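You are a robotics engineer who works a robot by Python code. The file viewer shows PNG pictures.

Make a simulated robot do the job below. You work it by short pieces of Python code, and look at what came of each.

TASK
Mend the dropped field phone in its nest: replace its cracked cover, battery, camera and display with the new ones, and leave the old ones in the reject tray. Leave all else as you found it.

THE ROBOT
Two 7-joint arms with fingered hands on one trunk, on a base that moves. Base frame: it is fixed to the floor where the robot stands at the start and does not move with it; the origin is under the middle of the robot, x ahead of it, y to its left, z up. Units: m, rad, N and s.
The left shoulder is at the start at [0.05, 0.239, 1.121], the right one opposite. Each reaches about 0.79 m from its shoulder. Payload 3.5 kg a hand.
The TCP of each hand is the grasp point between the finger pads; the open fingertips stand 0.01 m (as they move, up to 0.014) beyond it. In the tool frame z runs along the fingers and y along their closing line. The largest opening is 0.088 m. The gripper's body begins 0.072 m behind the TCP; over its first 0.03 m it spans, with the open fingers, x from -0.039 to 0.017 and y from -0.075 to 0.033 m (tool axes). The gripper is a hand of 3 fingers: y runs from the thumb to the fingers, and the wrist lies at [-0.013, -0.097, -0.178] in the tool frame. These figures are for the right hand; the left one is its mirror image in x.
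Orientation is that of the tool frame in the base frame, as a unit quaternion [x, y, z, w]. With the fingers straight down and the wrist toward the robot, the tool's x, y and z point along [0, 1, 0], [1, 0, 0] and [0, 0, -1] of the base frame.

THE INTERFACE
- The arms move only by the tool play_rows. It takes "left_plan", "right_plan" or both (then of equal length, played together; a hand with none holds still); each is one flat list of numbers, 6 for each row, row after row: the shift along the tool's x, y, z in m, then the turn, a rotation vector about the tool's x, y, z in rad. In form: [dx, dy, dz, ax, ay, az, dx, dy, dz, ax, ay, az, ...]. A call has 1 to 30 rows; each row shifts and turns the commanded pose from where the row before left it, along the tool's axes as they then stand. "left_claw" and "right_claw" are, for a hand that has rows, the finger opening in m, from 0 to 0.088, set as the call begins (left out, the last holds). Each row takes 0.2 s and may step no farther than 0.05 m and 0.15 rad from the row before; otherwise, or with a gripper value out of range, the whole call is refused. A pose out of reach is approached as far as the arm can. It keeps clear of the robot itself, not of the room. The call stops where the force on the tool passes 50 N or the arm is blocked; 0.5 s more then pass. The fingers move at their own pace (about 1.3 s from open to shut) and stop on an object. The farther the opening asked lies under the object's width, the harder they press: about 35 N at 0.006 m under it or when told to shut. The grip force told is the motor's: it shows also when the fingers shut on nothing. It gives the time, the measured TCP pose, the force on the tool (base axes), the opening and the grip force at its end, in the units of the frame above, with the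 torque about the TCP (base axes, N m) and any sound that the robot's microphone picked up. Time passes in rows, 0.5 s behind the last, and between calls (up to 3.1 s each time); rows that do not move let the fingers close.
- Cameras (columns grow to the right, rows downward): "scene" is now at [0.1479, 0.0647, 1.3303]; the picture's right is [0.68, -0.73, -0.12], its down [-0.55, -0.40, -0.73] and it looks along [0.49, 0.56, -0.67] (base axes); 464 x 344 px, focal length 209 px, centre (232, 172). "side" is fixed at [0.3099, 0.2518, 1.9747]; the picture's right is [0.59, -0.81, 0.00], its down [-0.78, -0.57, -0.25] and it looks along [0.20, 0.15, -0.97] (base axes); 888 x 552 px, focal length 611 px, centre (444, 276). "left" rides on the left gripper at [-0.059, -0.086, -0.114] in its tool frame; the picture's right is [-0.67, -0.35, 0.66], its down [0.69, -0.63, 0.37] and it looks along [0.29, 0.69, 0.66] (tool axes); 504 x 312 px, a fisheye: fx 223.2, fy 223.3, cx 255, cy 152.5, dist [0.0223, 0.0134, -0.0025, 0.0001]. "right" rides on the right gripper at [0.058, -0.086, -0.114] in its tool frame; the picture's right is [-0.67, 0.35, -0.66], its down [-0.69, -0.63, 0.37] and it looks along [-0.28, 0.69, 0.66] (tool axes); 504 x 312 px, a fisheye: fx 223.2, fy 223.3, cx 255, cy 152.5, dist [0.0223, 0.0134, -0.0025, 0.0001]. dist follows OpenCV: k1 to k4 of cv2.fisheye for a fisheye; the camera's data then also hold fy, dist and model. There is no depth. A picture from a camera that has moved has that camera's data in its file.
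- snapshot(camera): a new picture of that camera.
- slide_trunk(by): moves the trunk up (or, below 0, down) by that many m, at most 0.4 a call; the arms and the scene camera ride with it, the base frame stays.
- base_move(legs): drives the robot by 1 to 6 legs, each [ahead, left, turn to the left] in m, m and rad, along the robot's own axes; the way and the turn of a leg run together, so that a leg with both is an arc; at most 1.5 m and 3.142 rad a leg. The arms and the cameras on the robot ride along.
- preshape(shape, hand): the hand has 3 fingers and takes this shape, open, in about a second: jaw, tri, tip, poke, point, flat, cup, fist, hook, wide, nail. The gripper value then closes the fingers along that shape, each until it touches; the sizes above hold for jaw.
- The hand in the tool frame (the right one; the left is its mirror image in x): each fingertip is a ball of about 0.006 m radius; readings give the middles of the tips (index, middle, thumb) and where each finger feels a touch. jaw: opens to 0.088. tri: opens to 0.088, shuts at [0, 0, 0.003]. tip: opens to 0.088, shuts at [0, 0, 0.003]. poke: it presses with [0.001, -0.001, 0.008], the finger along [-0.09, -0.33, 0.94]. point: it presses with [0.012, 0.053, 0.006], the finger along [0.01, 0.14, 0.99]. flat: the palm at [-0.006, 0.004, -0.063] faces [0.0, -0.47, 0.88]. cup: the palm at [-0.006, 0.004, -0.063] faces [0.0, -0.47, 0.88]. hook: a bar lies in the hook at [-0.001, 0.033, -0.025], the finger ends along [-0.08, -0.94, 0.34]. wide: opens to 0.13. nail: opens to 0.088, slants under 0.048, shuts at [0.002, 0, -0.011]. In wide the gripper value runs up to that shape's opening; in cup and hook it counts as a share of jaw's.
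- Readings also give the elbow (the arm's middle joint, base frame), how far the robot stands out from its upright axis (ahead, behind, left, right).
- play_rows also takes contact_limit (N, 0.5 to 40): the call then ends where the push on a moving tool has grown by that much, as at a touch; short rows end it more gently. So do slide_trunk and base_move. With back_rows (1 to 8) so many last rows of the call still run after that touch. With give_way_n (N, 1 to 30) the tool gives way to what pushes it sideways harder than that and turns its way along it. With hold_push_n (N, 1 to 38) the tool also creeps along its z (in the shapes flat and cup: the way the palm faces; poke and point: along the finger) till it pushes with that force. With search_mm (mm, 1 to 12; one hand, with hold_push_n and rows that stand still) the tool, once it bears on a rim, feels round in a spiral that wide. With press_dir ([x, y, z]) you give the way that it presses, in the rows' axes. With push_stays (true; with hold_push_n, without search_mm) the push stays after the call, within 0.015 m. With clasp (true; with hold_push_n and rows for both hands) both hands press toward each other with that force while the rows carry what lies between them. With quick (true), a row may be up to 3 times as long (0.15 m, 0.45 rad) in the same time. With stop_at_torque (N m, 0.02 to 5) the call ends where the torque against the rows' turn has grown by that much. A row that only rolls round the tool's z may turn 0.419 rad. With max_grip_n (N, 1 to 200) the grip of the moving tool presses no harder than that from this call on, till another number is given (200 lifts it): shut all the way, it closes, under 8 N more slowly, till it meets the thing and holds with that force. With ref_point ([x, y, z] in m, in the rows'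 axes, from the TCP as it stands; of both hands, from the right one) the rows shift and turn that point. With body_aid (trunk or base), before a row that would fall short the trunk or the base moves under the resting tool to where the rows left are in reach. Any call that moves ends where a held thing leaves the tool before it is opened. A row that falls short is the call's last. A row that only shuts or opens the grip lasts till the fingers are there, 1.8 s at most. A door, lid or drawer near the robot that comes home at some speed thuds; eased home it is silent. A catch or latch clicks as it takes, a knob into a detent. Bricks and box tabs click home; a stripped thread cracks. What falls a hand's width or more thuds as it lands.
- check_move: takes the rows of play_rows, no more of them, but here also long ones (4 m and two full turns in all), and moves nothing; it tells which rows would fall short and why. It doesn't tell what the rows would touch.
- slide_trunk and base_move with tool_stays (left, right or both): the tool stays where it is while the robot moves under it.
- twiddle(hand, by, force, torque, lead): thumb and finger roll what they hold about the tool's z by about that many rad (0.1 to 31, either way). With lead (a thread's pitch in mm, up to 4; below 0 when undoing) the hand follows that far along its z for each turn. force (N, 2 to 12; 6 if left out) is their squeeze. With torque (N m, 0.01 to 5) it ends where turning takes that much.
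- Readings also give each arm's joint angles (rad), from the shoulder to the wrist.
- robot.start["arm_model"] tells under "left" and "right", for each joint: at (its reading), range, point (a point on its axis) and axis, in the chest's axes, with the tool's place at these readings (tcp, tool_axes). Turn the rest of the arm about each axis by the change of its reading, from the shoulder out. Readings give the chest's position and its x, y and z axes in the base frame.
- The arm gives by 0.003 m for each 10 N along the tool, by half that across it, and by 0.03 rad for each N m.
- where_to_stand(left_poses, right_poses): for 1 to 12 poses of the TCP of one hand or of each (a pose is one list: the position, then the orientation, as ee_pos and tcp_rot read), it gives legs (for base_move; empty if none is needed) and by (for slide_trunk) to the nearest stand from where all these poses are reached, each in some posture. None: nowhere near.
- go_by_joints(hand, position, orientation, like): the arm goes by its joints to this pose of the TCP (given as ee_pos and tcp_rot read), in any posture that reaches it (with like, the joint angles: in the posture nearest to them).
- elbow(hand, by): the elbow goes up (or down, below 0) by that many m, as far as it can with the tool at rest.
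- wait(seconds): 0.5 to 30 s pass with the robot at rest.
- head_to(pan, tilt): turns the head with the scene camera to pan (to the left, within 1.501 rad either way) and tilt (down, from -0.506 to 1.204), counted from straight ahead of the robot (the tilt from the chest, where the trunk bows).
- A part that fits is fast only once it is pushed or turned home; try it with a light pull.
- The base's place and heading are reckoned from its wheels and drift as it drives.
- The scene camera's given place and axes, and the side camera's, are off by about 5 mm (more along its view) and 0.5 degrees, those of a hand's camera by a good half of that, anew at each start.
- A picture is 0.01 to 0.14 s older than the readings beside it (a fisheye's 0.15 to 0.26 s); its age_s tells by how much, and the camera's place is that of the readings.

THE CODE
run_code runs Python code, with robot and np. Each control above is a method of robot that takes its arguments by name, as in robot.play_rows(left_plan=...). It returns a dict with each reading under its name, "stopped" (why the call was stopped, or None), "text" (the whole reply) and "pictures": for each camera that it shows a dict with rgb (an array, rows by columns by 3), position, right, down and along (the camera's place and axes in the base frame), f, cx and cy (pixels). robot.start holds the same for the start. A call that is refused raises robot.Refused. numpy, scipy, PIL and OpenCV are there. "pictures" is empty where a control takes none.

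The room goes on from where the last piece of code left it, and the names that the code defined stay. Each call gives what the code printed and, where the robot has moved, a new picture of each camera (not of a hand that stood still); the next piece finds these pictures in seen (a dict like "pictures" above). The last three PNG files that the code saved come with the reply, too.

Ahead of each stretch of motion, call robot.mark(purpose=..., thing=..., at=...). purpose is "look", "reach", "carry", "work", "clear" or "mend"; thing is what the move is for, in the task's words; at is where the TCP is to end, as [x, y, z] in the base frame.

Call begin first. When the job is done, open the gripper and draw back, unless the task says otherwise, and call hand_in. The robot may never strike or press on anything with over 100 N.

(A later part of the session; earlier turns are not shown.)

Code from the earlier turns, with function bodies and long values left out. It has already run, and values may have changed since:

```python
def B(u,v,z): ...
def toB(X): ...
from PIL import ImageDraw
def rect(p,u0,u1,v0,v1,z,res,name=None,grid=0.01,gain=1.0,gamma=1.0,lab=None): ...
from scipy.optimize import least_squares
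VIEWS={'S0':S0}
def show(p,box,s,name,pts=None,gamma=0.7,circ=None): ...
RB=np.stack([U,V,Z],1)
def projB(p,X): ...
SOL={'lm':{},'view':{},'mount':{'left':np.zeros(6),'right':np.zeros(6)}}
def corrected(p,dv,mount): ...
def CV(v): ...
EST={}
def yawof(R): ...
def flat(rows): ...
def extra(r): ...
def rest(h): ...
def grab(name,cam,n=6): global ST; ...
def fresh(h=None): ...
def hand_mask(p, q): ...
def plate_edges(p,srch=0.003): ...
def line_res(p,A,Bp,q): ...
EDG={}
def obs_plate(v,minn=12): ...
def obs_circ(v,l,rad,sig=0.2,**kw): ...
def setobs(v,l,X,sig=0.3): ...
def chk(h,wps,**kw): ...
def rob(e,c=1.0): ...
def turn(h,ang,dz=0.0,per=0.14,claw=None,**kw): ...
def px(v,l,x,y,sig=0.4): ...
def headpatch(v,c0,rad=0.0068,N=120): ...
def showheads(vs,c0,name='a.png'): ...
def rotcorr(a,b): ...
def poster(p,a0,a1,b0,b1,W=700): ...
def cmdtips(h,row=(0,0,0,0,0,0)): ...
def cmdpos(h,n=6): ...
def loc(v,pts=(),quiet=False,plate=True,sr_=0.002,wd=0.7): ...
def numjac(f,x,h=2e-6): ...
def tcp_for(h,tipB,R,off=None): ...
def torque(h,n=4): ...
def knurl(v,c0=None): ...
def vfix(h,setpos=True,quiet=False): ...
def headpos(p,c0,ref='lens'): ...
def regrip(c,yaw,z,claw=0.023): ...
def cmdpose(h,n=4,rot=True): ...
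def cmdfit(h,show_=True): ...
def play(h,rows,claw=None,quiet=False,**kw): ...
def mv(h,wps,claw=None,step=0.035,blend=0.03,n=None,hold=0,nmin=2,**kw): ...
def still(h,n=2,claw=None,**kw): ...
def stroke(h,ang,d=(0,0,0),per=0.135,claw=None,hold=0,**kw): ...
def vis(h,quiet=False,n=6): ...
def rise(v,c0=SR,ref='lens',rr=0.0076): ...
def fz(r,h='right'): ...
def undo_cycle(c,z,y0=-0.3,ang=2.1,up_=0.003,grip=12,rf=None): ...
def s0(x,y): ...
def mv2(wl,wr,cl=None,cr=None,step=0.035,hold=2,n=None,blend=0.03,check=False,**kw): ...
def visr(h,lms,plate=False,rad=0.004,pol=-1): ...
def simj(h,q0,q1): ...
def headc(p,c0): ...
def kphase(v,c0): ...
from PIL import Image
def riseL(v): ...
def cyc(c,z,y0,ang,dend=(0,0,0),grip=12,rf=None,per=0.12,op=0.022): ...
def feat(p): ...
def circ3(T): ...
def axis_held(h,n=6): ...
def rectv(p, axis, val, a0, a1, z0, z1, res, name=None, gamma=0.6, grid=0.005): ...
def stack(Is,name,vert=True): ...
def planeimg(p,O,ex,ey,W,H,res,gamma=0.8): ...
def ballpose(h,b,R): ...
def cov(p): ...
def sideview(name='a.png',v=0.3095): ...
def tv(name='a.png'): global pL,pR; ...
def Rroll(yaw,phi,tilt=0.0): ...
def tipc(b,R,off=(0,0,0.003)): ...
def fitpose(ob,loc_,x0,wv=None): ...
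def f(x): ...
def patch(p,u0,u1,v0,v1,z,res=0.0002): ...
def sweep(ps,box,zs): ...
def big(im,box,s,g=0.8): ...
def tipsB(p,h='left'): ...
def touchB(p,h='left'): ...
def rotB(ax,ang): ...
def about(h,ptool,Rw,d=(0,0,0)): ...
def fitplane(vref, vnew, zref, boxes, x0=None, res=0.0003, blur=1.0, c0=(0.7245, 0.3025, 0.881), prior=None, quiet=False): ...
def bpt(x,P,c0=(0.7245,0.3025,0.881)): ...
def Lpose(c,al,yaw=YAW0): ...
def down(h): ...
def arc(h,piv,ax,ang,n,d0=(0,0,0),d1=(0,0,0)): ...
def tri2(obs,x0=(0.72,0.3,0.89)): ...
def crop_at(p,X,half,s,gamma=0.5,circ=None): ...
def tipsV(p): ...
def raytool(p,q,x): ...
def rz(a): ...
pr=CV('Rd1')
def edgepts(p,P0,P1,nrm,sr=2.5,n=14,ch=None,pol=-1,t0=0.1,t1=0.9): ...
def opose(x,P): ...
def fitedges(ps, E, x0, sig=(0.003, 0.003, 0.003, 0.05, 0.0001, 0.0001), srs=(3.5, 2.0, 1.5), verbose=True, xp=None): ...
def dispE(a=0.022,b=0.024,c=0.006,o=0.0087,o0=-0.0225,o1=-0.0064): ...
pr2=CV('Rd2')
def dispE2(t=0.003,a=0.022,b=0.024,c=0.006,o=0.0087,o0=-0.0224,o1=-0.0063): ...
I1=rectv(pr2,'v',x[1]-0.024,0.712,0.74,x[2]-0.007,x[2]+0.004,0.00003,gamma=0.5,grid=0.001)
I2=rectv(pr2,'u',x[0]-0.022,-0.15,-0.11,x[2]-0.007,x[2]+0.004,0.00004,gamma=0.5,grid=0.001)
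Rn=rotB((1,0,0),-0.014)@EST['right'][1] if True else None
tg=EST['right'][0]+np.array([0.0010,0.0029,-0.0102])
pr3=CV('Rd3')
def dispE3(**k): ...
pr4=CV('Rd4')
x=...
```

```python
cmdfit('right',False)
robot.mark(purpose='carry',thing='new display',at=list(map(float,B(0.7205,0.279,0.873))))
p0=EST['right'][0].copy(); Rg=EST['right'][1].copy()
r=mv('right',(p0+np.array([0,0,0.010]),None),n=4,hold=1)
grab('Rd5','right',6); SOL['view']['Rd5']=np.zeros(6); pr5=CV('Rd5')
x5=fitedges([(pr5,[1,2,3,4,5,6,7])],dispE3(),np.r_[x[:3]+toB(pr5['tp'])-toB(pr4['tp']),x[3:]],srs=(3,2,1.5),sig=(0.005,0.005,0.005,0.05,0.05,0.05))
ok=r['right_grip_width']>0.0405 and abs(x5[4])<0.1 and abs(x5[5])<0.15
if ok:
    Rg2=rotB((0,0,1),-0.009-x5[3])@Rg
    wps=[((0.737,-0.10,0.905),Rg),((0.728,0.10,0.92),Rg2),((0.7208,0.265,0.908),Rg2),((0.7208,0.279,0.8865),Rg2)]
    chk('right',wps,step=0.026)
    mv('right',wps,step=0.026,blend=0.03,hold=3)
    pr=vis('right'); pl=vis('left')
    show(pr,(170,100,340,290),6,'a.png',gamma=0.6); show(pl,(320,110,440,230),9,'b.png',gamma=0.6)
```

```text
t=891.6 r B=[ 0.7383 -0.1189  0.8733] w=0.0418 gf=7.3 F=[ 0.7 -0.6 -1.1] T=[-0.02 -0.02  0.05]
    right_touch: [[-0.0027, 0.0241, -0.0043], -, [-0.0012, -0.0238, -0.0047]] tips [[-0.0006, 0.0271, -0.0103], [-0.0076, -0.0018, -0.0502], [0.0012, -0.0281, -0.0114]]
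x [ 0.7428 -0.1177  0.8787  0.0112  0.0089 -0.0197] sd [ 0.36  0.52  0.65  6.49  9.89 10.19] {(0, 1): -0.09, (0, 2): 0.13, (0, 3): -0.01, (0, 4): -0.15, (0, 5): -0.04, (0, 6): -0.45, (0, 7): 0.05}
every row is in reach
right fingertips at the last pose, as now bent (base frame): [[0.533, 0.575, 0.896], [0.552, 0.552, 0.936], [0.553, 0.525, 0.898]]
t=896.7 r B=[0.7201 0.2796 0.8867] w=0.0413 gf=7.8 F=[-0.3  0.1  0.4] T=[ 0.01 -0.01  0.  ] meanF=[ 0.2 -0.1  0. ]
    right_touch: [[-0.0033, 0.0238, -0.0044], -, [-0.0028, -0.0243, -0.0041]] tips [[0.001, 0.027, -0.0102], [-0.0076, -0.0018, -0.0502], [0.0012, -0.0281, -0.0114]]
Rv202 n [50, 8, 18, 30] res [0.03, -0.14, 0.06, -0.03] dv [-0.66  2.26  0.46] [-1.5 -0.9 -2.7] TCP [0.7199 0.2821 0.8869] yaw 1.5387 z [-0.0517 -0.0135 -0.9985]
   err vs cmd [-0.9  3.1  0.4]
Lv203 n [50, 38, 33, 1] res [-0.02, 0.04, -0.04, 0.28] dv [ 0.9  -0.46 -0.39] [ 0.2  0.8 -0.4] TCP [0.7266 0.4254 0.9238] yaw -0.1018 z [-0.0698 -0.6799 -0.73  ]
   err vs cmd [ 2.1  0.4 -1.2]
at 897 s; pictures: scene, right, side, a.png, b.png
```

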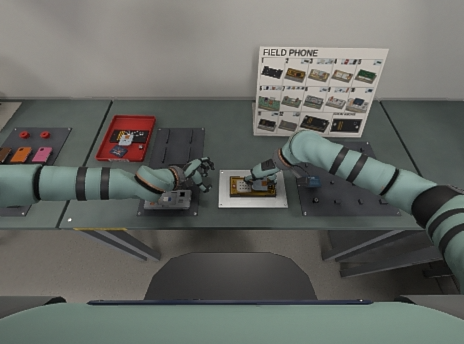

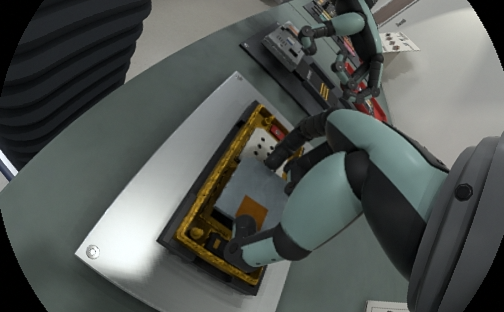

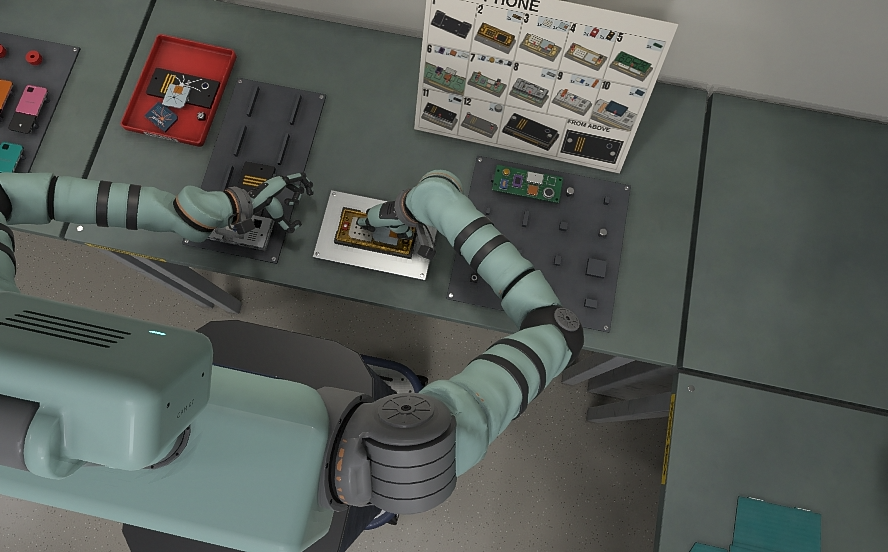

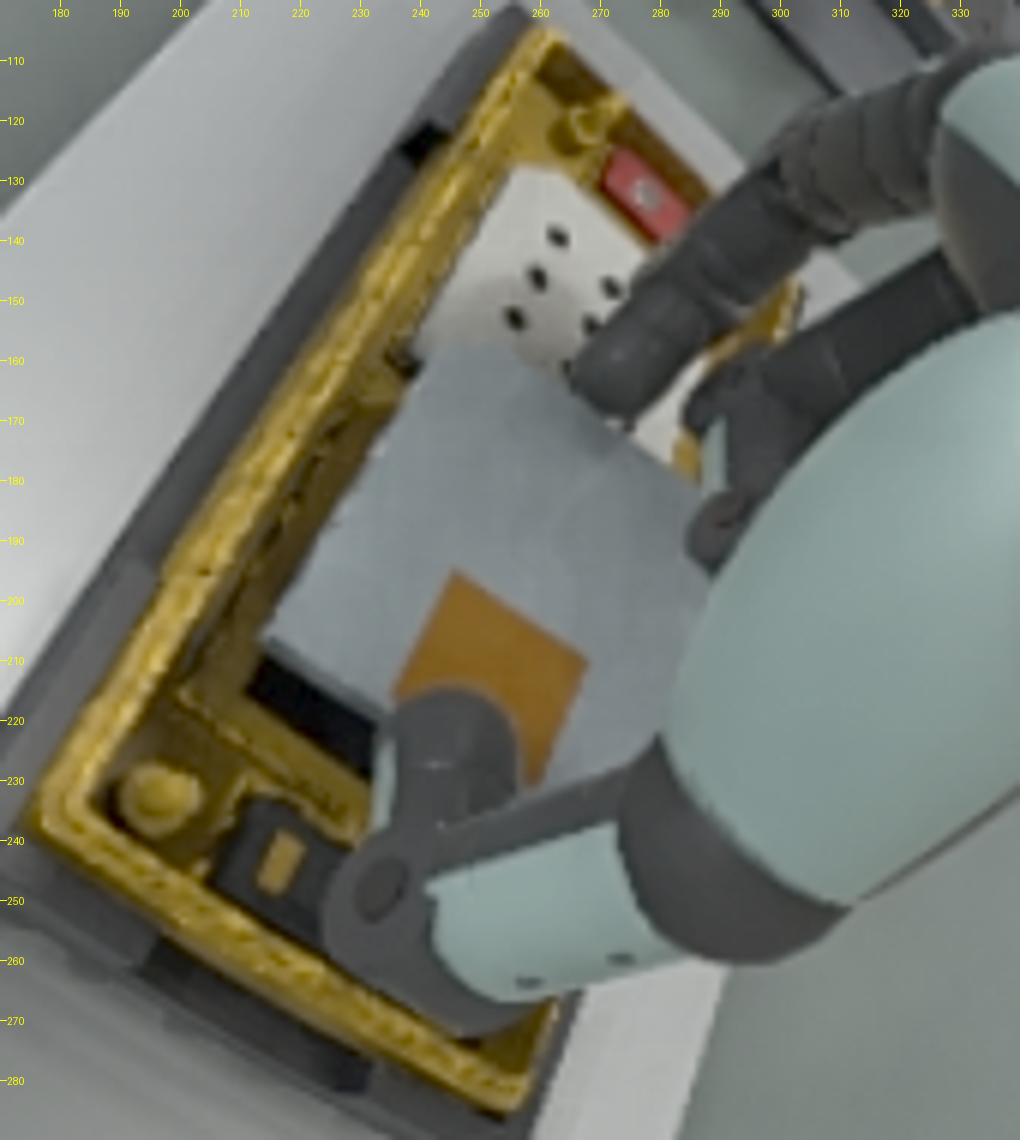

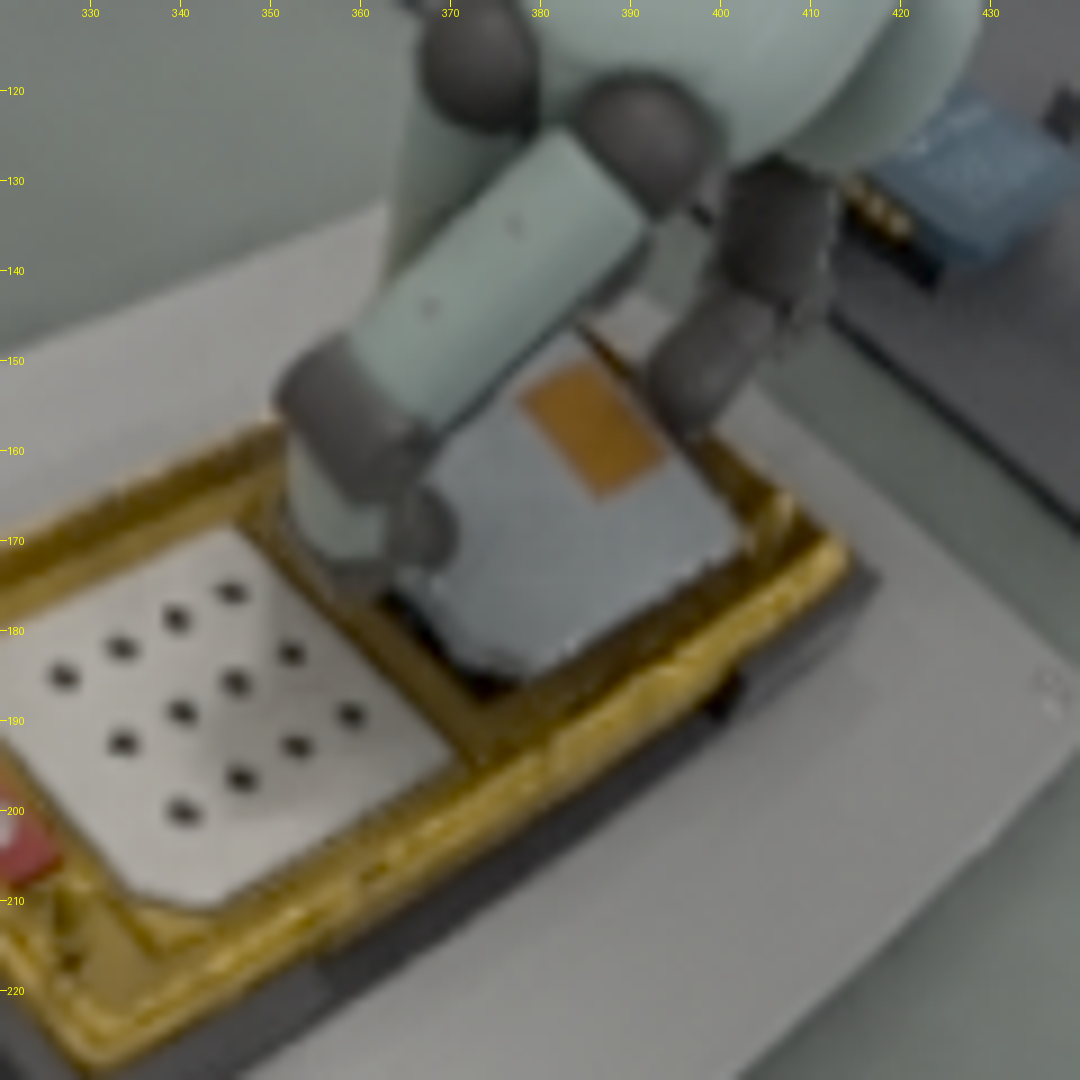

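```python
def blob(p,X,rad=0.0028,dark=True,res=0.0001,ch=None):
    A=np.asarray(rect(p,X[0]-rad,X[0]+rad,X[1]-rad,X[1]+rad,X[2],res,grid=0)).astype(float); g=A.mean(2) if ch is None else A@np.array(ch,float)
    if dark: g=-g
    n0,n1=g.shape; yy,xx=np.mgrid[:n0,:n1]; rr=np.hypot(yy-(n0-1)/2,xx-(n1-1)/2)*res
    bg=np.median(g[(rr>rad*0.85)&(rr<rad)]); w=np.clip(g-bg-0.3*(g[rr<rad*0.8].max()-bg),0,None)*(rr<rad*0.95)
    return np.array([X[0]+rad-res/2-(w*yy).sum()/w.sum()*res,X[1]+rad-res/2-(w*xx).sum()/w.sum()*res,X[2]]),g[rr<rad*0.8].max()-bg
ZK=0.8784
G=[np.array([u,v,ZK]) for u in (0.714,0.725,0.736) for v in (0.3167,0.3257,0.3347,0.3437)]
def dots(p,G,it=2):
    out=[]
    for X in G:
        Y=X
        for _ in range(it): Y,c=blob(p,Y)
        out.append(np.r_[Y[:2],c])
    return np.array(out)
for n in ('Lv195','Lv196','Lv201','Lv203','Rv202'):
    D=dots(CV(n),G); print(n,np.round((D[:,:2]-np.array(G)[:,:2])*1e3,1).tolist(),np.round(D[:,2]))
```

```text
Lv195 [[-0.2, 0.2], [-0.2, -0.0], [-0.1, -0.2], [-0.6, 0.3], [-0.4, 0.1], [-0.4, -0.0], [-0.3, -0.2], [-0.2, -0.4], [-0.6, 0.1], [-0.5, -0.1], [-0.5, -0.3], [-0.4, -0.6]] [109. 107. 109.  56. 110. 110. 110. 101. 107. 103. 106.  96.]
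Lv196 [[0.2, 0.3], [0.3, 0.2], [0.4, 0.1], [0.4, 0.1], [0.2, 0.2], [0.2, 0.1], [0.3, 0.0], [0.3, -0.1], [0.0, 0.1], [0.0, -0.0], [0.1, -0.1], [0.2, -0.2]] [88. 82. 86. 82. 89. 87. 85. 82. 87. 87. 82. 81.]
Lv201 [[0.0, 0.6], [0.1, 0.6], [0.1, 0.5], [0.2, 0.4], [0.0, 0.7], [-0.0, 0.5], [-0.2, 0.3], [-0.0, 0.4], [-0.2, 0.5], [-0.1, 0.5], [-0.2, 0.3], [-0.2, 0.4]] [ 97. 107. 107. 105. 101.  98. 104. 111.  91. 103.  90. 102.]
Lv203 [[0.0, 0.4], [0.1, 0.4], [0.1, 0.4], [0.1, 0.3], [-0.4, 0.5], [-0.3, 0.6], [-0.3, 0.2], [-0.1, 0.2], [-0.5, 0.5], [-0.2, 0.5], [-0.3, 0.4], [-0.2, 0.2]] [48. 61. 70. 84. 51. 61. 84. 96. 71. 83. 84. 88.]
Rv202 [[2.8, 2.2], [-0.4, -3.2], [-0.1, -3.4], [-0.1, -3.4], [0.7, 3.8], [1.8, -1.9], [0.8, -1.9], [1.1, -2.5], [-2.6, 0.9], [-0.4, 0.0], [2.5, -0.5], [3.0, -2.5]] [ 13.  81. 115. 147.  38.   6.  15.  41.  14.  10.  12.   5.]
at 897 s; pictures: none, as the robot has not moved
```

```python
pa=CV('Lv195'); pb=CV('Lv196'); pd_=CV('Lv201')
for nm,p in (('195',pa),('196',pb),('201',pd_)):
    o=[]
    for X in ((0.7183,0.2452,0.8781),(0.7303,0.2452,0.8781)):
        Y=np.array(X)
        for _ in range(3): Y,c=blob(p,Y,rad=0.0048,dark=False,ch=(1,0,-1))
        o.append(np.round(Y[:2],4))
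    Y=np.array((0.7245,0.364,0.8781))
    for _ in range(3): Y,c=blob(p,Y,rad=0.004,dark=False,ch=(0,.5,.5))
    print(nm,o,np.round(Y[:2],4))
Is=[rect(p,0.69,0.76,0.23,0.375,0.8781,0.00014,gamma=0.6,grid=0.005) for p in (pb,pr,pd_)]
stack(Is,'a.png')
```

```text
195 [array([0.7184, 0.2449]), array([0.7303, 0.2443])] [0.728 0.367]
196 [array([0.7186, 0.2451]), array([0.7305, 0.2449])] [0.7247 0.3643]
201 [array([0.7183, 0.2453]), array([0.7304, 0.2453])] [0.7244 0.364 ]
at 897 s; pictures: a.png
```

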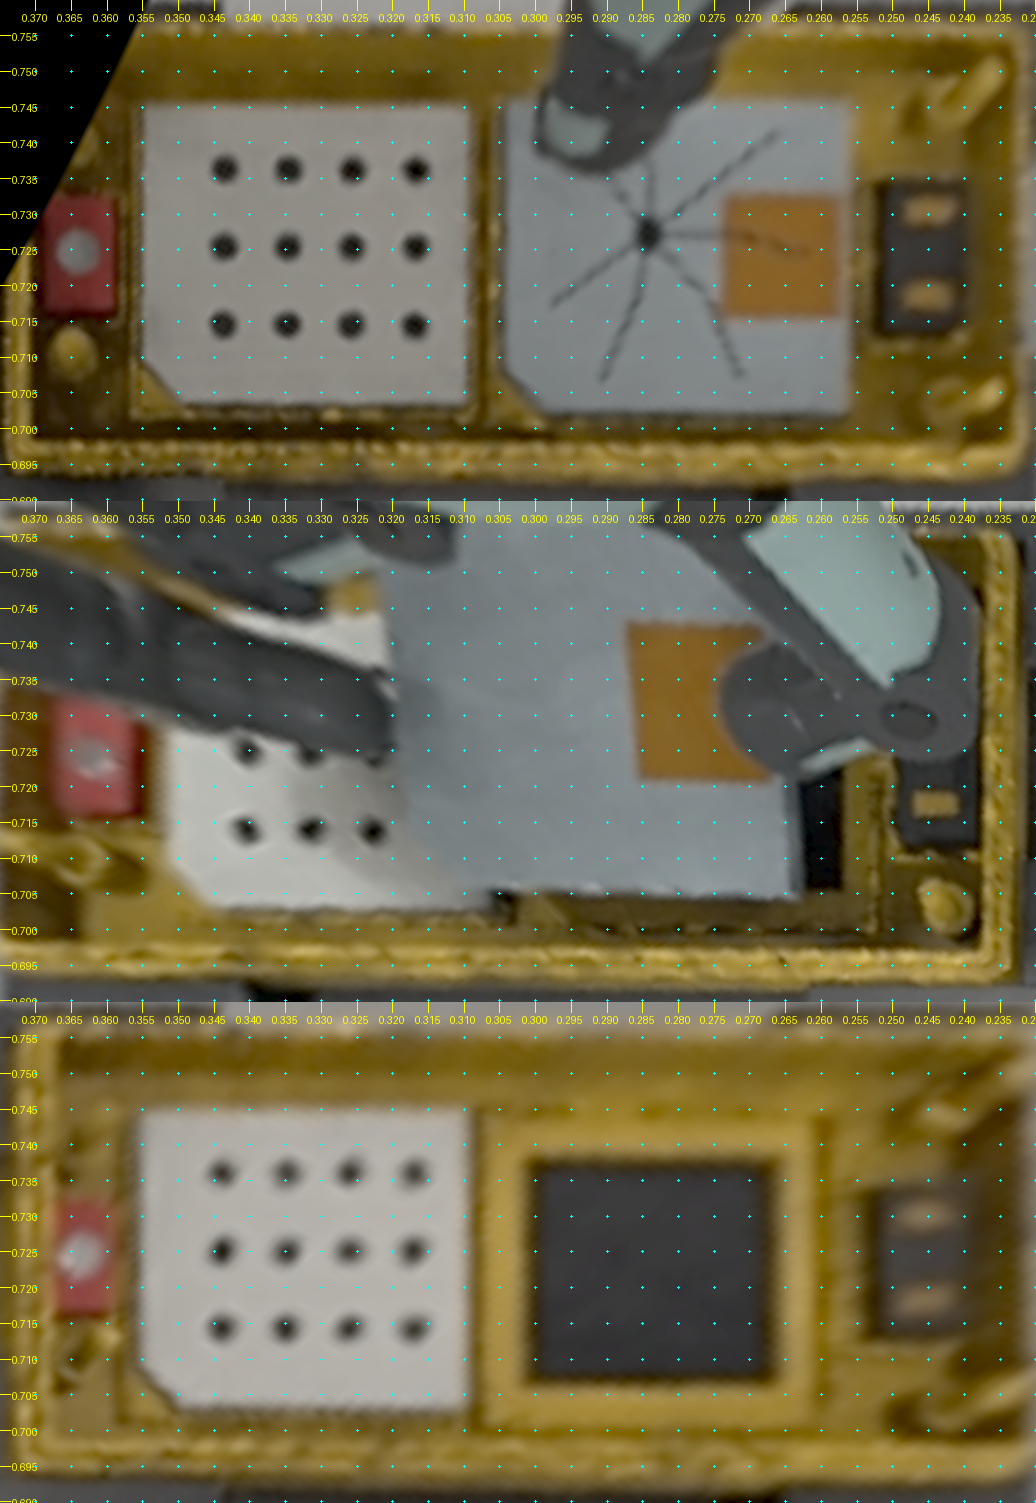

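```python
PH={'k%d%d'%(i,j):(np.array([u+du,v+dv,0.8782]),'dot') for i,(u,du,dv) in enumerate(((0.714,0.0001,0.0002),(0.725,0.0,0.0001),(0.736,-0.0001,0.0))) for j,v in enumerate((0.3167,0.3257,0.3347,0.3437))}
PH['e0']=(np.array([0.7184,0.2451,0.8781]),'ear'); PH['e1']=(np.array([0.7304,0.2450,0.8781]),'ear'); PH['mic']=(np.array([0.7245,0.3641,0.8781]),'mic')
def lmfind(p,k,off=(0,0)):
    X,kind=PH[k]; Y=X+np.r_[off,0]
    for _ in range(3):
        Y,c=blob(p,Y) if kind=='dot' else (blob(p,Y,rad=0.0048,dark=False,ch=(1,0,-1)) if kind=='ear' else blob(p,Y,rad=0.004,dark=False,ch=(0,.5,.5)))
    return projB(p,Y),Y
def reg(name,keys,off=(0,0),st=0.002,sr=0.002):
    p=CV(name); O=[(PH[k][0],lmfind(p,k,off)[0]) for k in keys]
    f=lambda x:np.r_[np.concatenate([rob((projB(corrected(VIEWS[name],x,SOL['mount']),X)-q)/0.2,2) for X,q in O]),x/([st]*3+[sr]*3)]
    s=least_squares(f,SOL['view'].get(name,np.zeros(6)),x_scale=1e-3,jac=lambda x:numjac(f,x)); SOL['view'][name]=s.x; p=CV(name); p['name']=name
    print(name,'dv',np.round(s.x[:3]@RB*1e3,2),np.round(s.x[3:]@RB*1e3,1),'TCP',toB(p['tp']),'res',np.round([projB(p,X)-q for X,q in O],1).tolist()); return p
pr=reg('Rv202',['k01','k02','k03','e0','mic'],off=(0,-0.002)); pl=reg('Lv203',['k00','k01','k02','k03','k11','k12','k13','k21','k22','k23','mic'])
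E=dispE3(); blue=(-1,0,1)
E+= [((-0.009,-0.0227,0),(0.009,-0.0227,0),(0,-1,0),blue,1,.15,.85),((0.009,-0.006,0),(0.009,-0.0227,0),(1,0,0),blue,1,.15,.85),((-0.022,-0.024,0),(-0.009,-0.024,0),(0,-1,0),blue,-1,.1,.9),((0.009,-0.024,0),(0.022,-0.024,0),(0,-1,0),blue,-1,.1,.9),((-0.022,-0.024,-0.004),(-0.022,0.018,-0.004),(-1,0,0),blue,-1,.1,.9),((-0.016,0.024,0),(0.022,0.024,0),(0,1,0),None,1,.03,.25)]
x0=np.array([0.7243,0.2805,0.8925,0,0,-0.08])
xd=fitedges([(pr,[3,4,5,6,13,14]),(pl,[4,5,9,10,11,12])],E,x0,srs=(3,2,1.5,1.5),sig=(0.005,0.005,0.005,0.05,0.1,0.2))
def drawE(p,x,E,box,s,file,gamma=0.6):
    show(p,box,s,file,gamma=gamma); im=Image.open(file); d=ImageDraw.Draw(im)
    for e in E:
        q=(projB(p,opose(x,np.linspace(e[0],e[1],8)))-np.array(box[:2]))*s; d.line([tuple(a) for a in q],fill=(255,0,0))
    im.save(file)
drawE(pr,xd,E,(195,140,305,250),9,'a.png'); drawE(pl,xd,E,(345,135,415,200),14,'b.png')
```

```text
Rv202 dv [-1.49  2.07  3.88] [-0.3 -0.1  1. ] TCP [0.7191 0.2819 0.8904] res [[0.0, -0.0], [-0.2, -0.3], [-0.2, 0.0], [0.1, 0.1], [0.2, 1.5]]
Lv203 dv [0.47 0.3  0.69] [ 0.1 -0.2 -1. ] TCP [0.7262 0.4261 0.9249] res [[-0.1, 0.0], [0.0, 0.1], [0.0, 0.1], [-0.0, 0.1], [0.1, -0.2], [-0.2, -0.0], [-0.0, 0.1], [0.3, 0.0], [0.1, -0.0], [0.1, 0.1], [-0.3, -0.3]]
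x [ 0.7232  0.2828  0.8956 -0.0093  0.0473 -0.1482] sd [ 0.1   0.11  0.17  6.07  9.7  16.89] {(0, 3): -0.0, (0, 4): 0.19, (0, 5): 0.06, (0, 6): -0.54, (0, 13): -0.23, (0, 14): -0.59, (1, 4): 0.13, (1, 5): -0.04, (1, 9): 0.06, (1, 10): 0.27, (1, 11): 0.16, (1, 12): -0.98}
at 897 s; pictures: a.png, b.png
```

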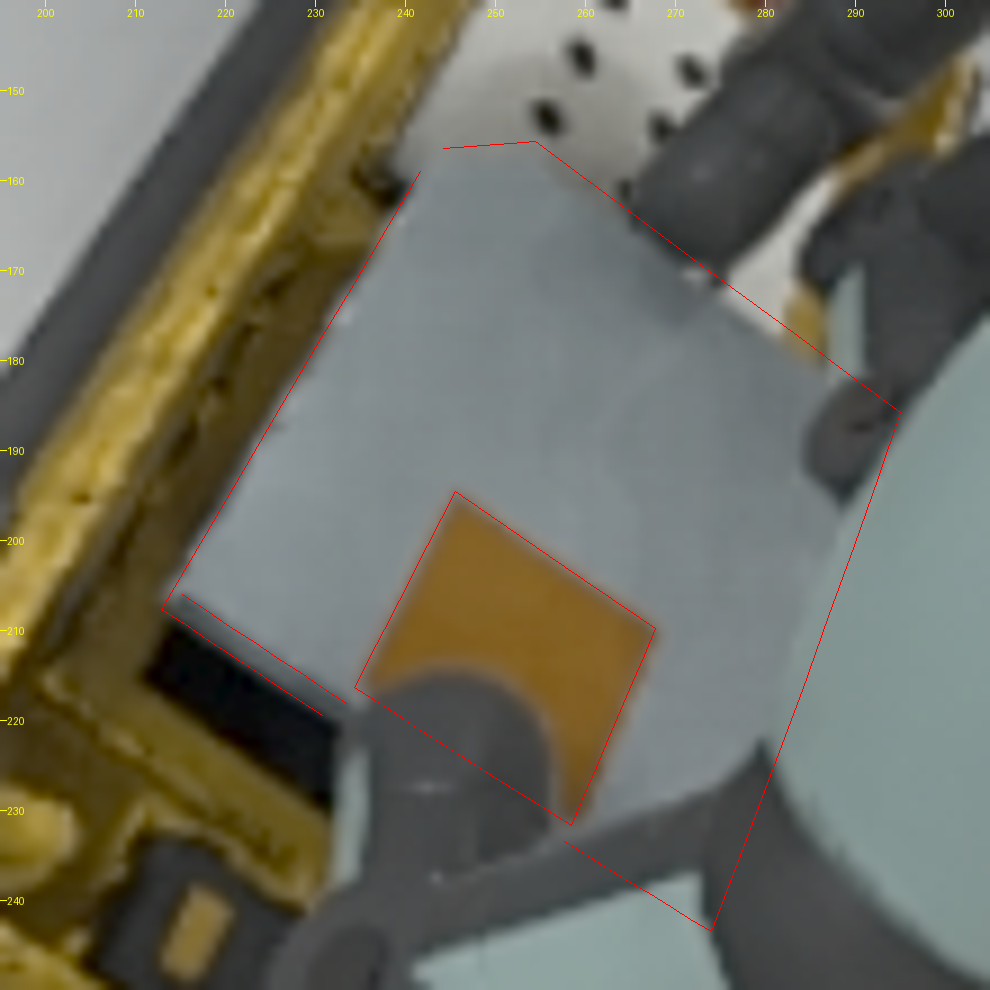

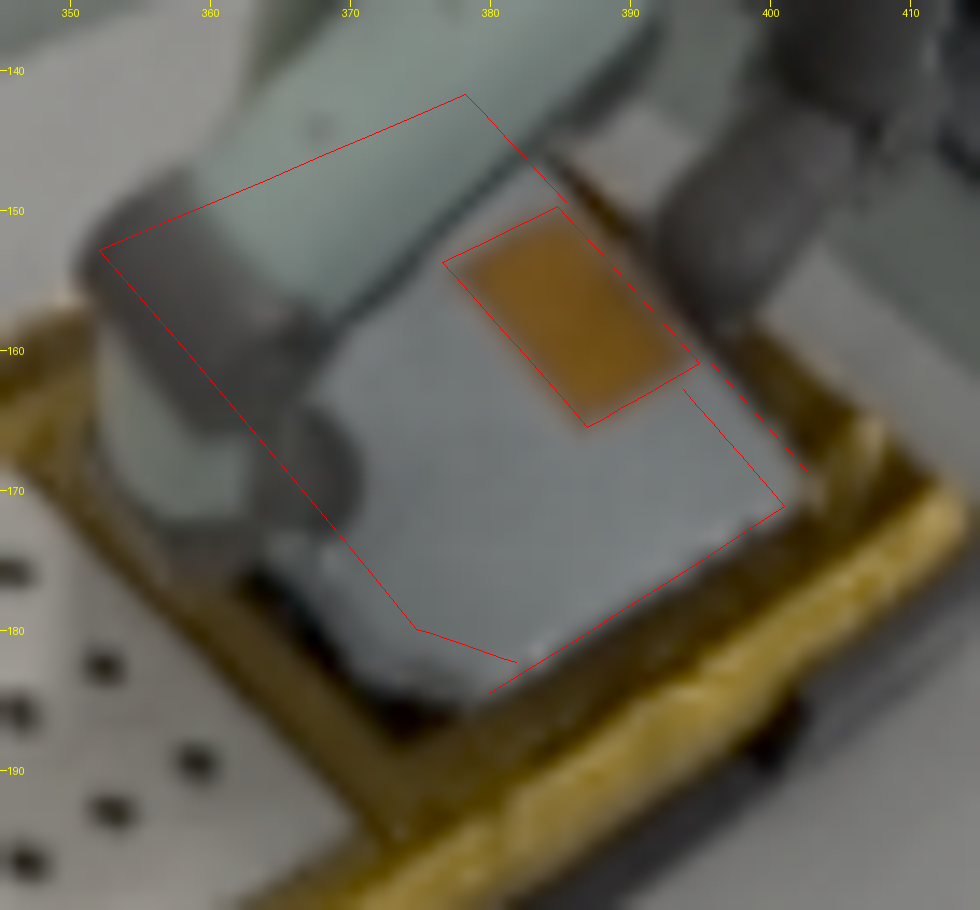

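```python
print({k:np.round(v,4).tolist() for k,v in SOL['lm'].items()})
dvl=SOL['view']['Rv202'].copy(); SOL['view']['Rv202']=np.zeros(6); pp=loc('Rv202'); dvp=SOL['view']['Rv202'].copy()
pq=corrected(VIEWS['Rv202'],dvl,SOL['mount'])
box=(60,55,320,312); s=4.5
show(pp,box,s,'a.png',gamma=0.7); im=Image.open('a.png'); d=ImageDraw.Draw(im)
for p,c in ((pp,(255,0,0)),(pq,(0,255,0))):
    for k,X in list(SOL['lm'].items())+[(k,v[0]) for k,v in PH.items()]:
        q=(projB(p,X)-np.array(box[:2]))*s; d.ellipse([q[0]-2,q[1]-2,q[0]+2,q[1]+2],fill=c)
for a,b,q in EDG['Rv202']:
    for qq in q:
        z=(np.array(qq)[:2]-np.array(box[:2]))*s; d.point([tuple(z)],fill=(0,0,255))
im.save('a.png')
```

```text
{'LFL': [0.9937, 0.6569, 0.8558], 'LFR': [0.9928, 0.4837, 0.8558], 'LNL': [0.6398, 0.6596, 0.8558], 'LNR': [0.6387, 0.4856, 0.8558], 'PFL': [0.7953, 0.4114, 0.8625], 'PFR': [0.7939, 0.1924, 0.8625], 'PNL': [0.6558, 0.4121, 0.8625], 'PNR': [0.6544, 0.193, 0.8625], 'RFL': [0.9208, 0.1377, 0.8558], 'RFR': [0.9191, -0.1565, 0.8558], 'RNL': [0.6365, 0.1397, 0.8558], 'RNR': [0.6347, -0.154, 0.8558], 'crack': [0.7294, 0.3057, 0.8959], 'lens': [0.7387, 0.2581, 0.896], 'scrL': [0.7315, 0.3623, 0.9036], 'scrR': [0.7188, 0.2432, 0.9036], 'stud': [0.6237, 0.874, 0.8497], 'e1': [0.6979, 0.2799, 0.8959], 'e2': [0.7249, 0.2629, 0.8959], 'scrR2': [0.7188, 0.2432, 0.9033], 'DFL': [0.7618, -0.0947, 0.8792], 'DFR': [0.7617, -0.141, 0.8792], 'h1': [0.812, -0.1194, 0.8685], 'h2': [0.8827, -0.0457, 0.8685]}
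Rv202 n [50, 8, 18, 30] res [0.03, -0.14, 0.06, -0.03] dv [-0.66  2.26  0.46] [-1.5 -0.9 -2.7] TCP [0.7199 0.2821 0.8869] yaw 1.5387 z [-0.0517 -0.0135 -0.9985]
at 897 s; pictures: a.png
```

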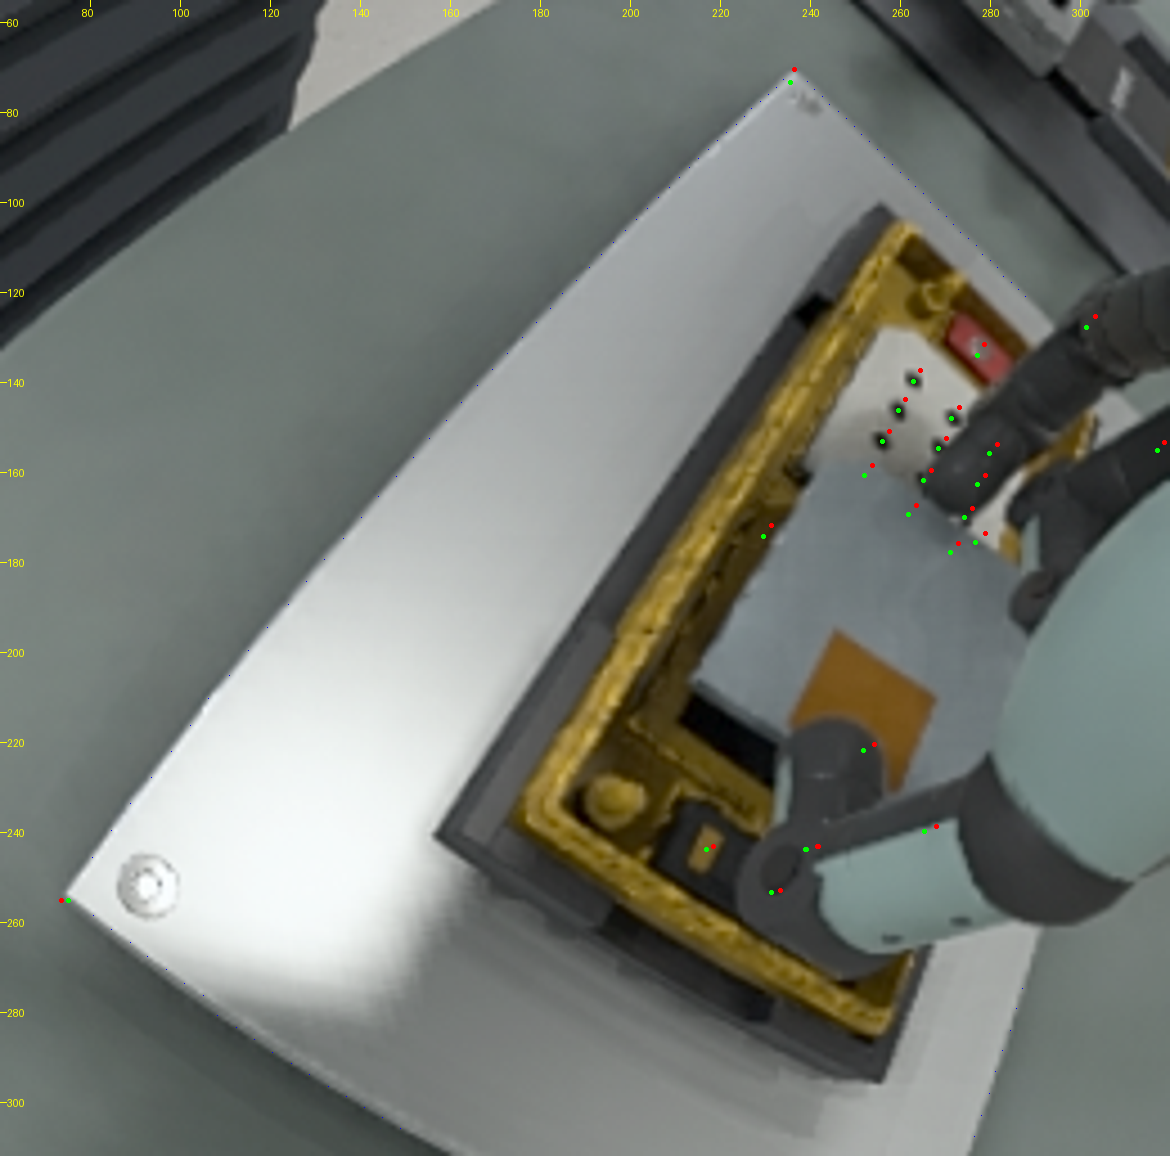

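```python
SOL['view']['Rv202']=dvl; pr=CV('Rv202')
cmdfit('right',False)
ptool=pr['tR'].T@(RB@xd[:3]-pr['tp']); print('display centre in tool',np.round(ptool*1e3,1))
Rw=rotB((1,0,0),-0.022)@rotB((0,1,0),0.145)
tg=about('right',ptool,Rw,d=(0.0013,-0.0032,-0.0125)); mid=about('right',ptool,Rw,d=(0.0013,-0.0032,-0.005))
chk('right',[mid,tg],step=0.004)
robot.mark(purpose='carry',thing='new display',at=list(map(float,B(*tg[0]))))
mv('right',[mid,tg],n=7,blend=0.004,hold=3,contact_limit=3)
pr=vis('right'); pl=vis('left'); dvp=SOL['view'][pr['name']].copy()
show(pr,(170,100,340,290),6,'a.png',gamma=0.6); show(pl,(320,110,440,230),9,'b.png',gamma=0.6)
```

```text
display centre in tool [-3.8  1.  -5.5]
every row is in reach
right fingertips at the last pose, as now bent (base frame): [[0.535, 0.573, 0.884], [0.56, 0.553, 0.923], [0.556, 0.523, 0.887]]
t=898.9 r B=[0.7236 0.2766 0.8765] w=0.0413 gf=7.9 F=[ 0.5 -0.9 -0.2] T=[0.02 0.   0.01] meanF=[ 0.1 -0.4 -0.2]
    right_touch: [[-0.0033, 0.0244, -0.0047], -, [-0.0016, -0.0242, -0.0045]] tips [[0.001, 0.027, -0.0102], [-0.0076, -0.0018, -0.0502], [0.0012, -0.0281, -0.0114]]
Rv204 n [50, 9, 22, 32] res [-0.0, 0.04, 0.01, 0.02] dv [-0.2   0.02 -0.83] [-0.3  0.4 -0.8] TCP [0.7226 0.276  0.8757] yaw 1.5427 z [-0.1906 -0.033  -0.9811]
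   err vs cmd [1.5 0.2 0.9]
Lv205 n [50, 39, 44, 1] res [-0.01, 0.08, -0.03, 0.28] dv [ 0.83 -0.53 -0.4 ] [-0.1  0.4 -0.6] TCP [0.7266 0.4254 0.9238] yaw -0.1020 z [-0.0697 -0.68   -0.7298]
   err vs cmd [ 2.1  0.4 -1.2]
at 899 s; pictures: scene, right, side, a.png, b.png
```

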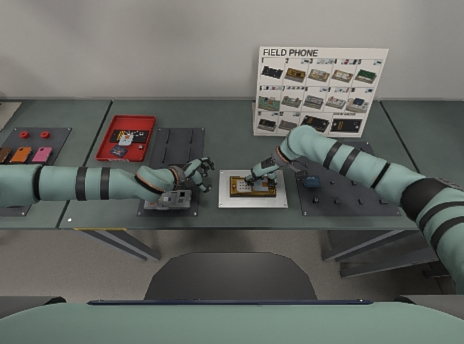

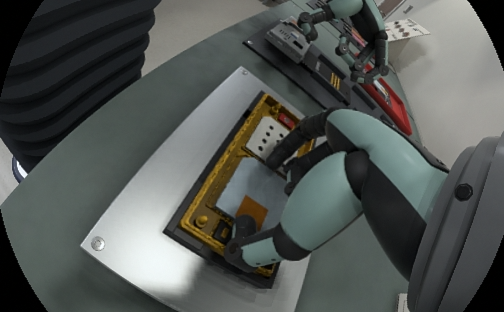

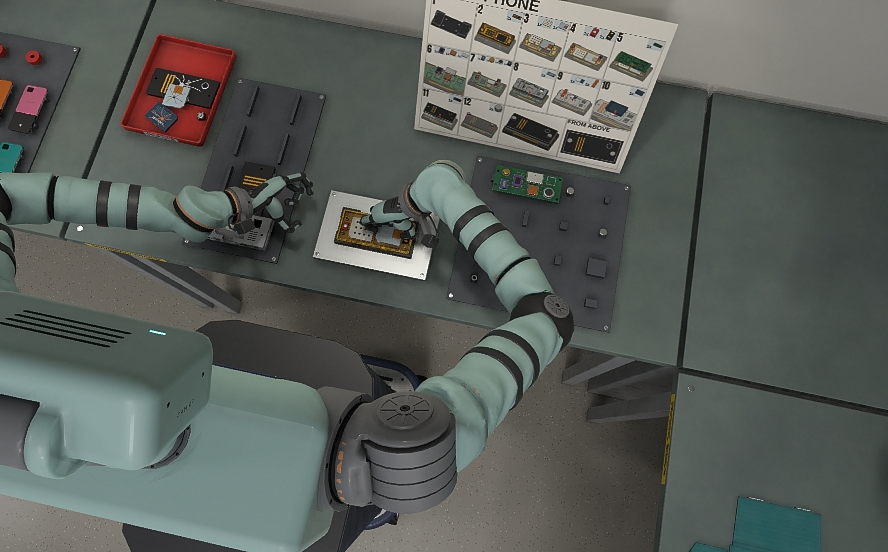

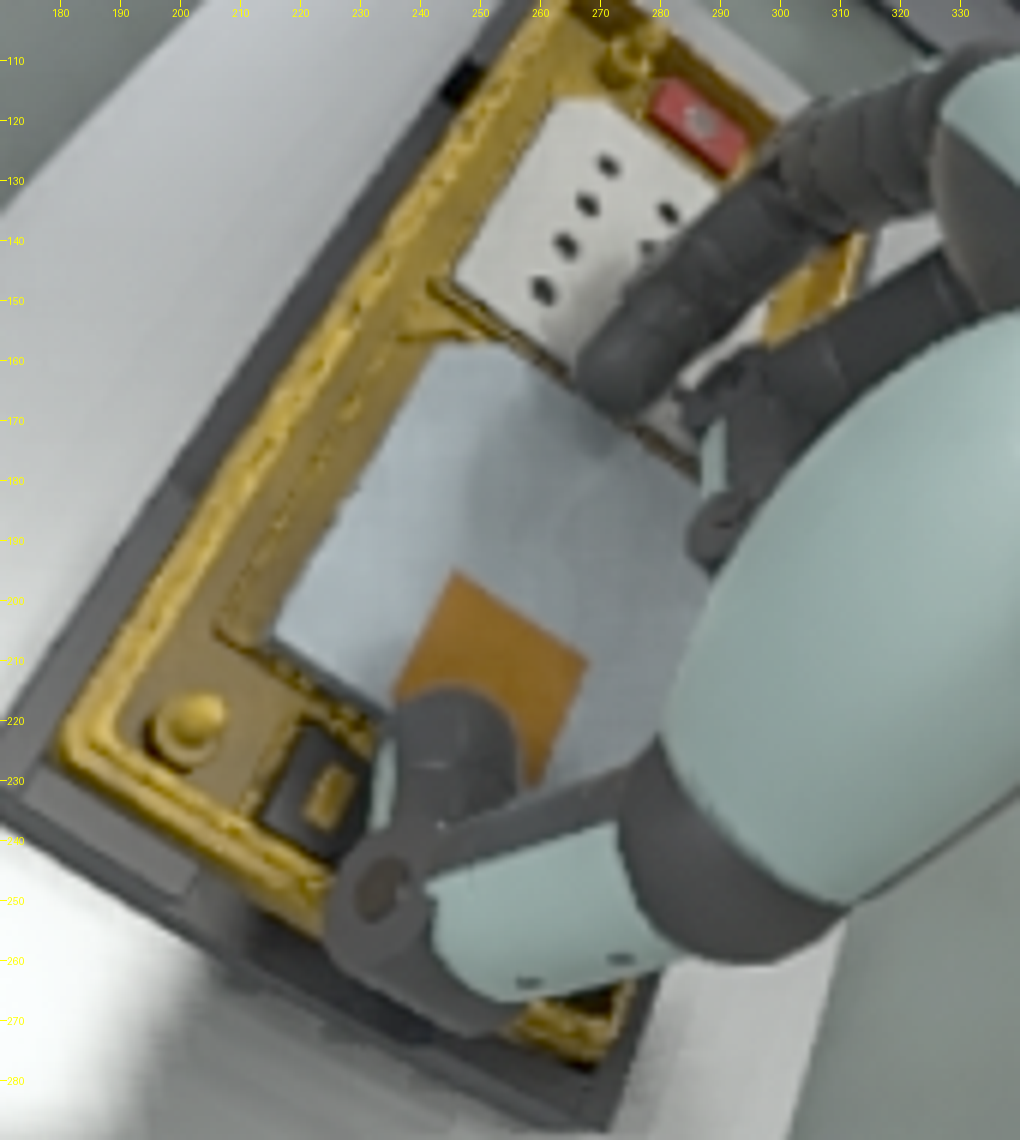

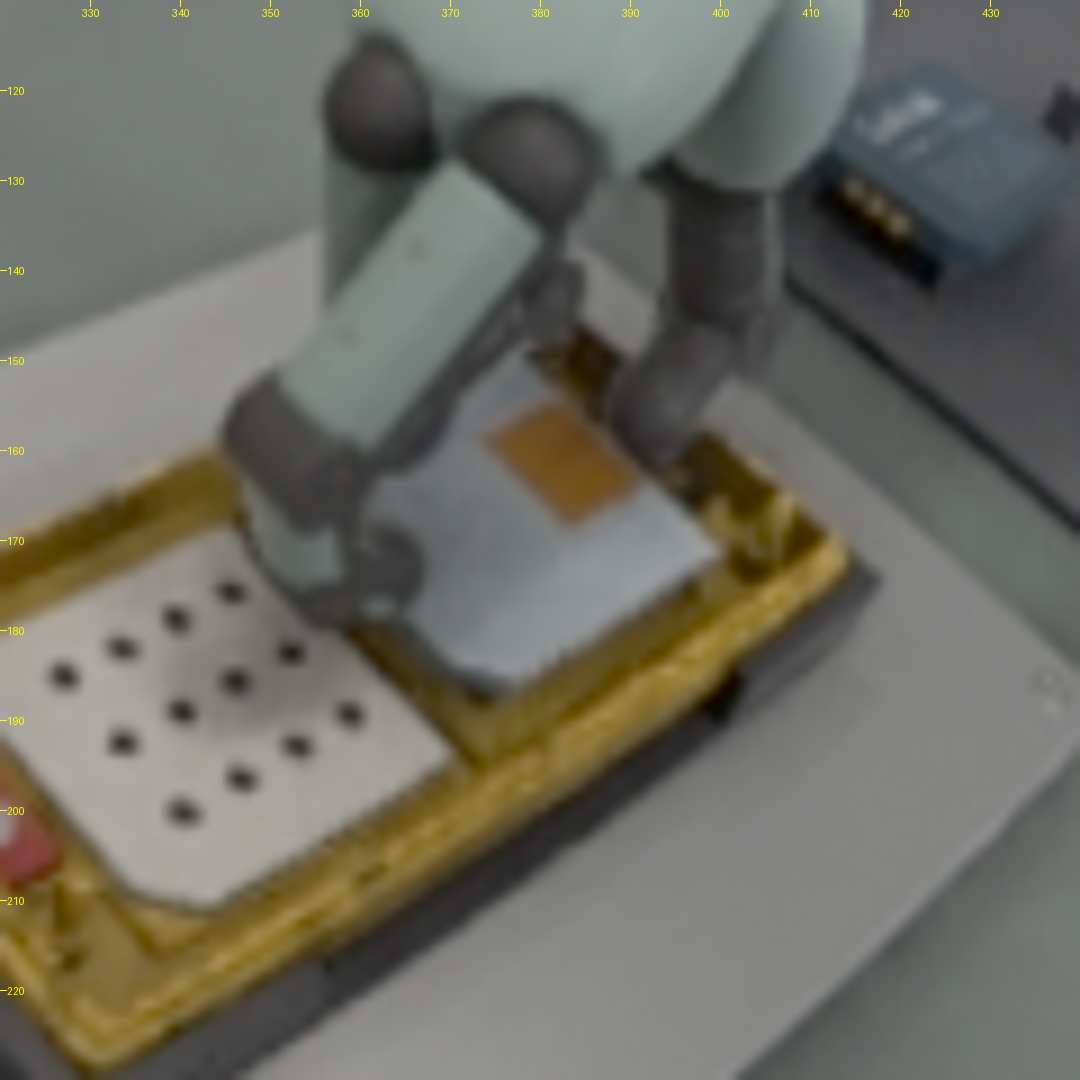

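```python
rn,ln=pr['name'],pl['name']
print('plate frame:',{k:np.round((lmfind(pr,k,(0,-0.002))[1]-PH[k][0])[:2]*1e3,1).tolist() for k in ('k00','k01','k02','k03','k13','e0','mic')})
pr=reg(rn,['k00','k01','k02','k03','k13','e0'],off=(0,-0.002)); pl=reg(ln,['k00','k01','k02','k03','k11','k12','k13','k21','k22','k23','mic'])
E.append(((-0.016,0.024,0),(0.022,0.024,0),(0,1,0),blue,-1,.6,.8))
E.append(((-0.022,0.018,0),(-0.016,0.024,0),(-1,1,0),blue,-1,.2,.8))
E.append(((-0.022,-0.024,0),(-0.022,0.018,0),(-1,0,0),blue,-1,.1,.9))
x0=np.r_[toB(pr['tp']+pr['tR']@ptool),-0.009,0,0]; print(np.round(x0,4))
xd=fitedges([(pr,[3,4,5,6,15,16,17]),(pl,[4,5,9,10,11,12])],E,x0,srs=(3,2,1.5,1.5),sig=(0.005,0.005,0.005,0.05,0.1,0.2))
xr=fitedges([(pr,[3,4,5,6,15,16,17])],E,xd,srs=(2,1.5),sig=(0.005,0.005,0.005,0.05,0.02,0.02))
drawE(pr,xd,E[:8],(195,140,305,250),9,'a.png'); drawE(pl,xd,E[:8],(345,135,415,200),14,'b.png')
stack([rect(p,0.69,0.76,0.235,0.325,z,0.0001,gamma=0.6,grid=0.005) for p,z in ((pr,0.8766),(pr,xd[2]))],'c.png')
```

```text
plate frame: {'k00': [-0.1, -3.9], 'k01': [-0.0, -3.9], 'k02': [0.0, -4.2], 'k03': [0.1, -4.2], 'k13': [0.1, -4.1], 'e0': [-0.8, -2.4], 'mic': [-1.1, -3.2]}
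Rv204 dv [-0.61  1.29  1.8 ] [-1.   0.1  3.5] TCP [0.7222 0.2773 0.8784] res [[0.1, -0.1], [-0.0, 0.0], [-0.0, -0.1], [-0.1, -0.0], [-0.4, -0.1], [0.6, 0.1]]
Lv205 dv [0.15 0.6  1.18] [ 0.1 -0.2 -1.1] TCP [0.7259 0.4265 0.9253] res [[0.0, 0.1], [-0.0, 0.0], [0.0, -0.0], [-0.0, -0.0], [0.1, -0.0], [-0.1, 0.1], [0.0, 0.0], [0.2, -0.0], [0.0, -0.1], [0.1, 0.1], [-0.3, -0.2]]
[ 0.727   0.2783  0.883  -0.009   0.      0.    ]
x [ 0.7265  0.2781  0.8831 -0.0169 -0.042  -0.0487] sd [ 0.08  0.1   0.14  5.91  6.98 10.34] {(0, 3): -0.05, (0, 4): 0.6, (0, 5): 0.0, (0, 6): -0.56, (0, 15): 0.13, (0, 16): -0.06, (0, 17): -0.24, (1, 4): 0.44, (1, 5): 0.0, (1, 9): 0.46, (1, 10): 0.28, (1, 11): 0.02, (1, 12): -0.24}
x [ 0.7262  0.2768  0.8849 -0.0253 -0.0589 -0.0412] sd [ 0.15  0.4   0.58  6.58  8.   10.28] {(0, 3): 0.02, (0, 4): 0.45, (0, 5): -0.01, (0, 6): 0.07, (0, 15): 0.09, (0, 16): 0.02, (0, 17): -0.14}
at 899 s; pictures: a.png, b.png, c.png
```

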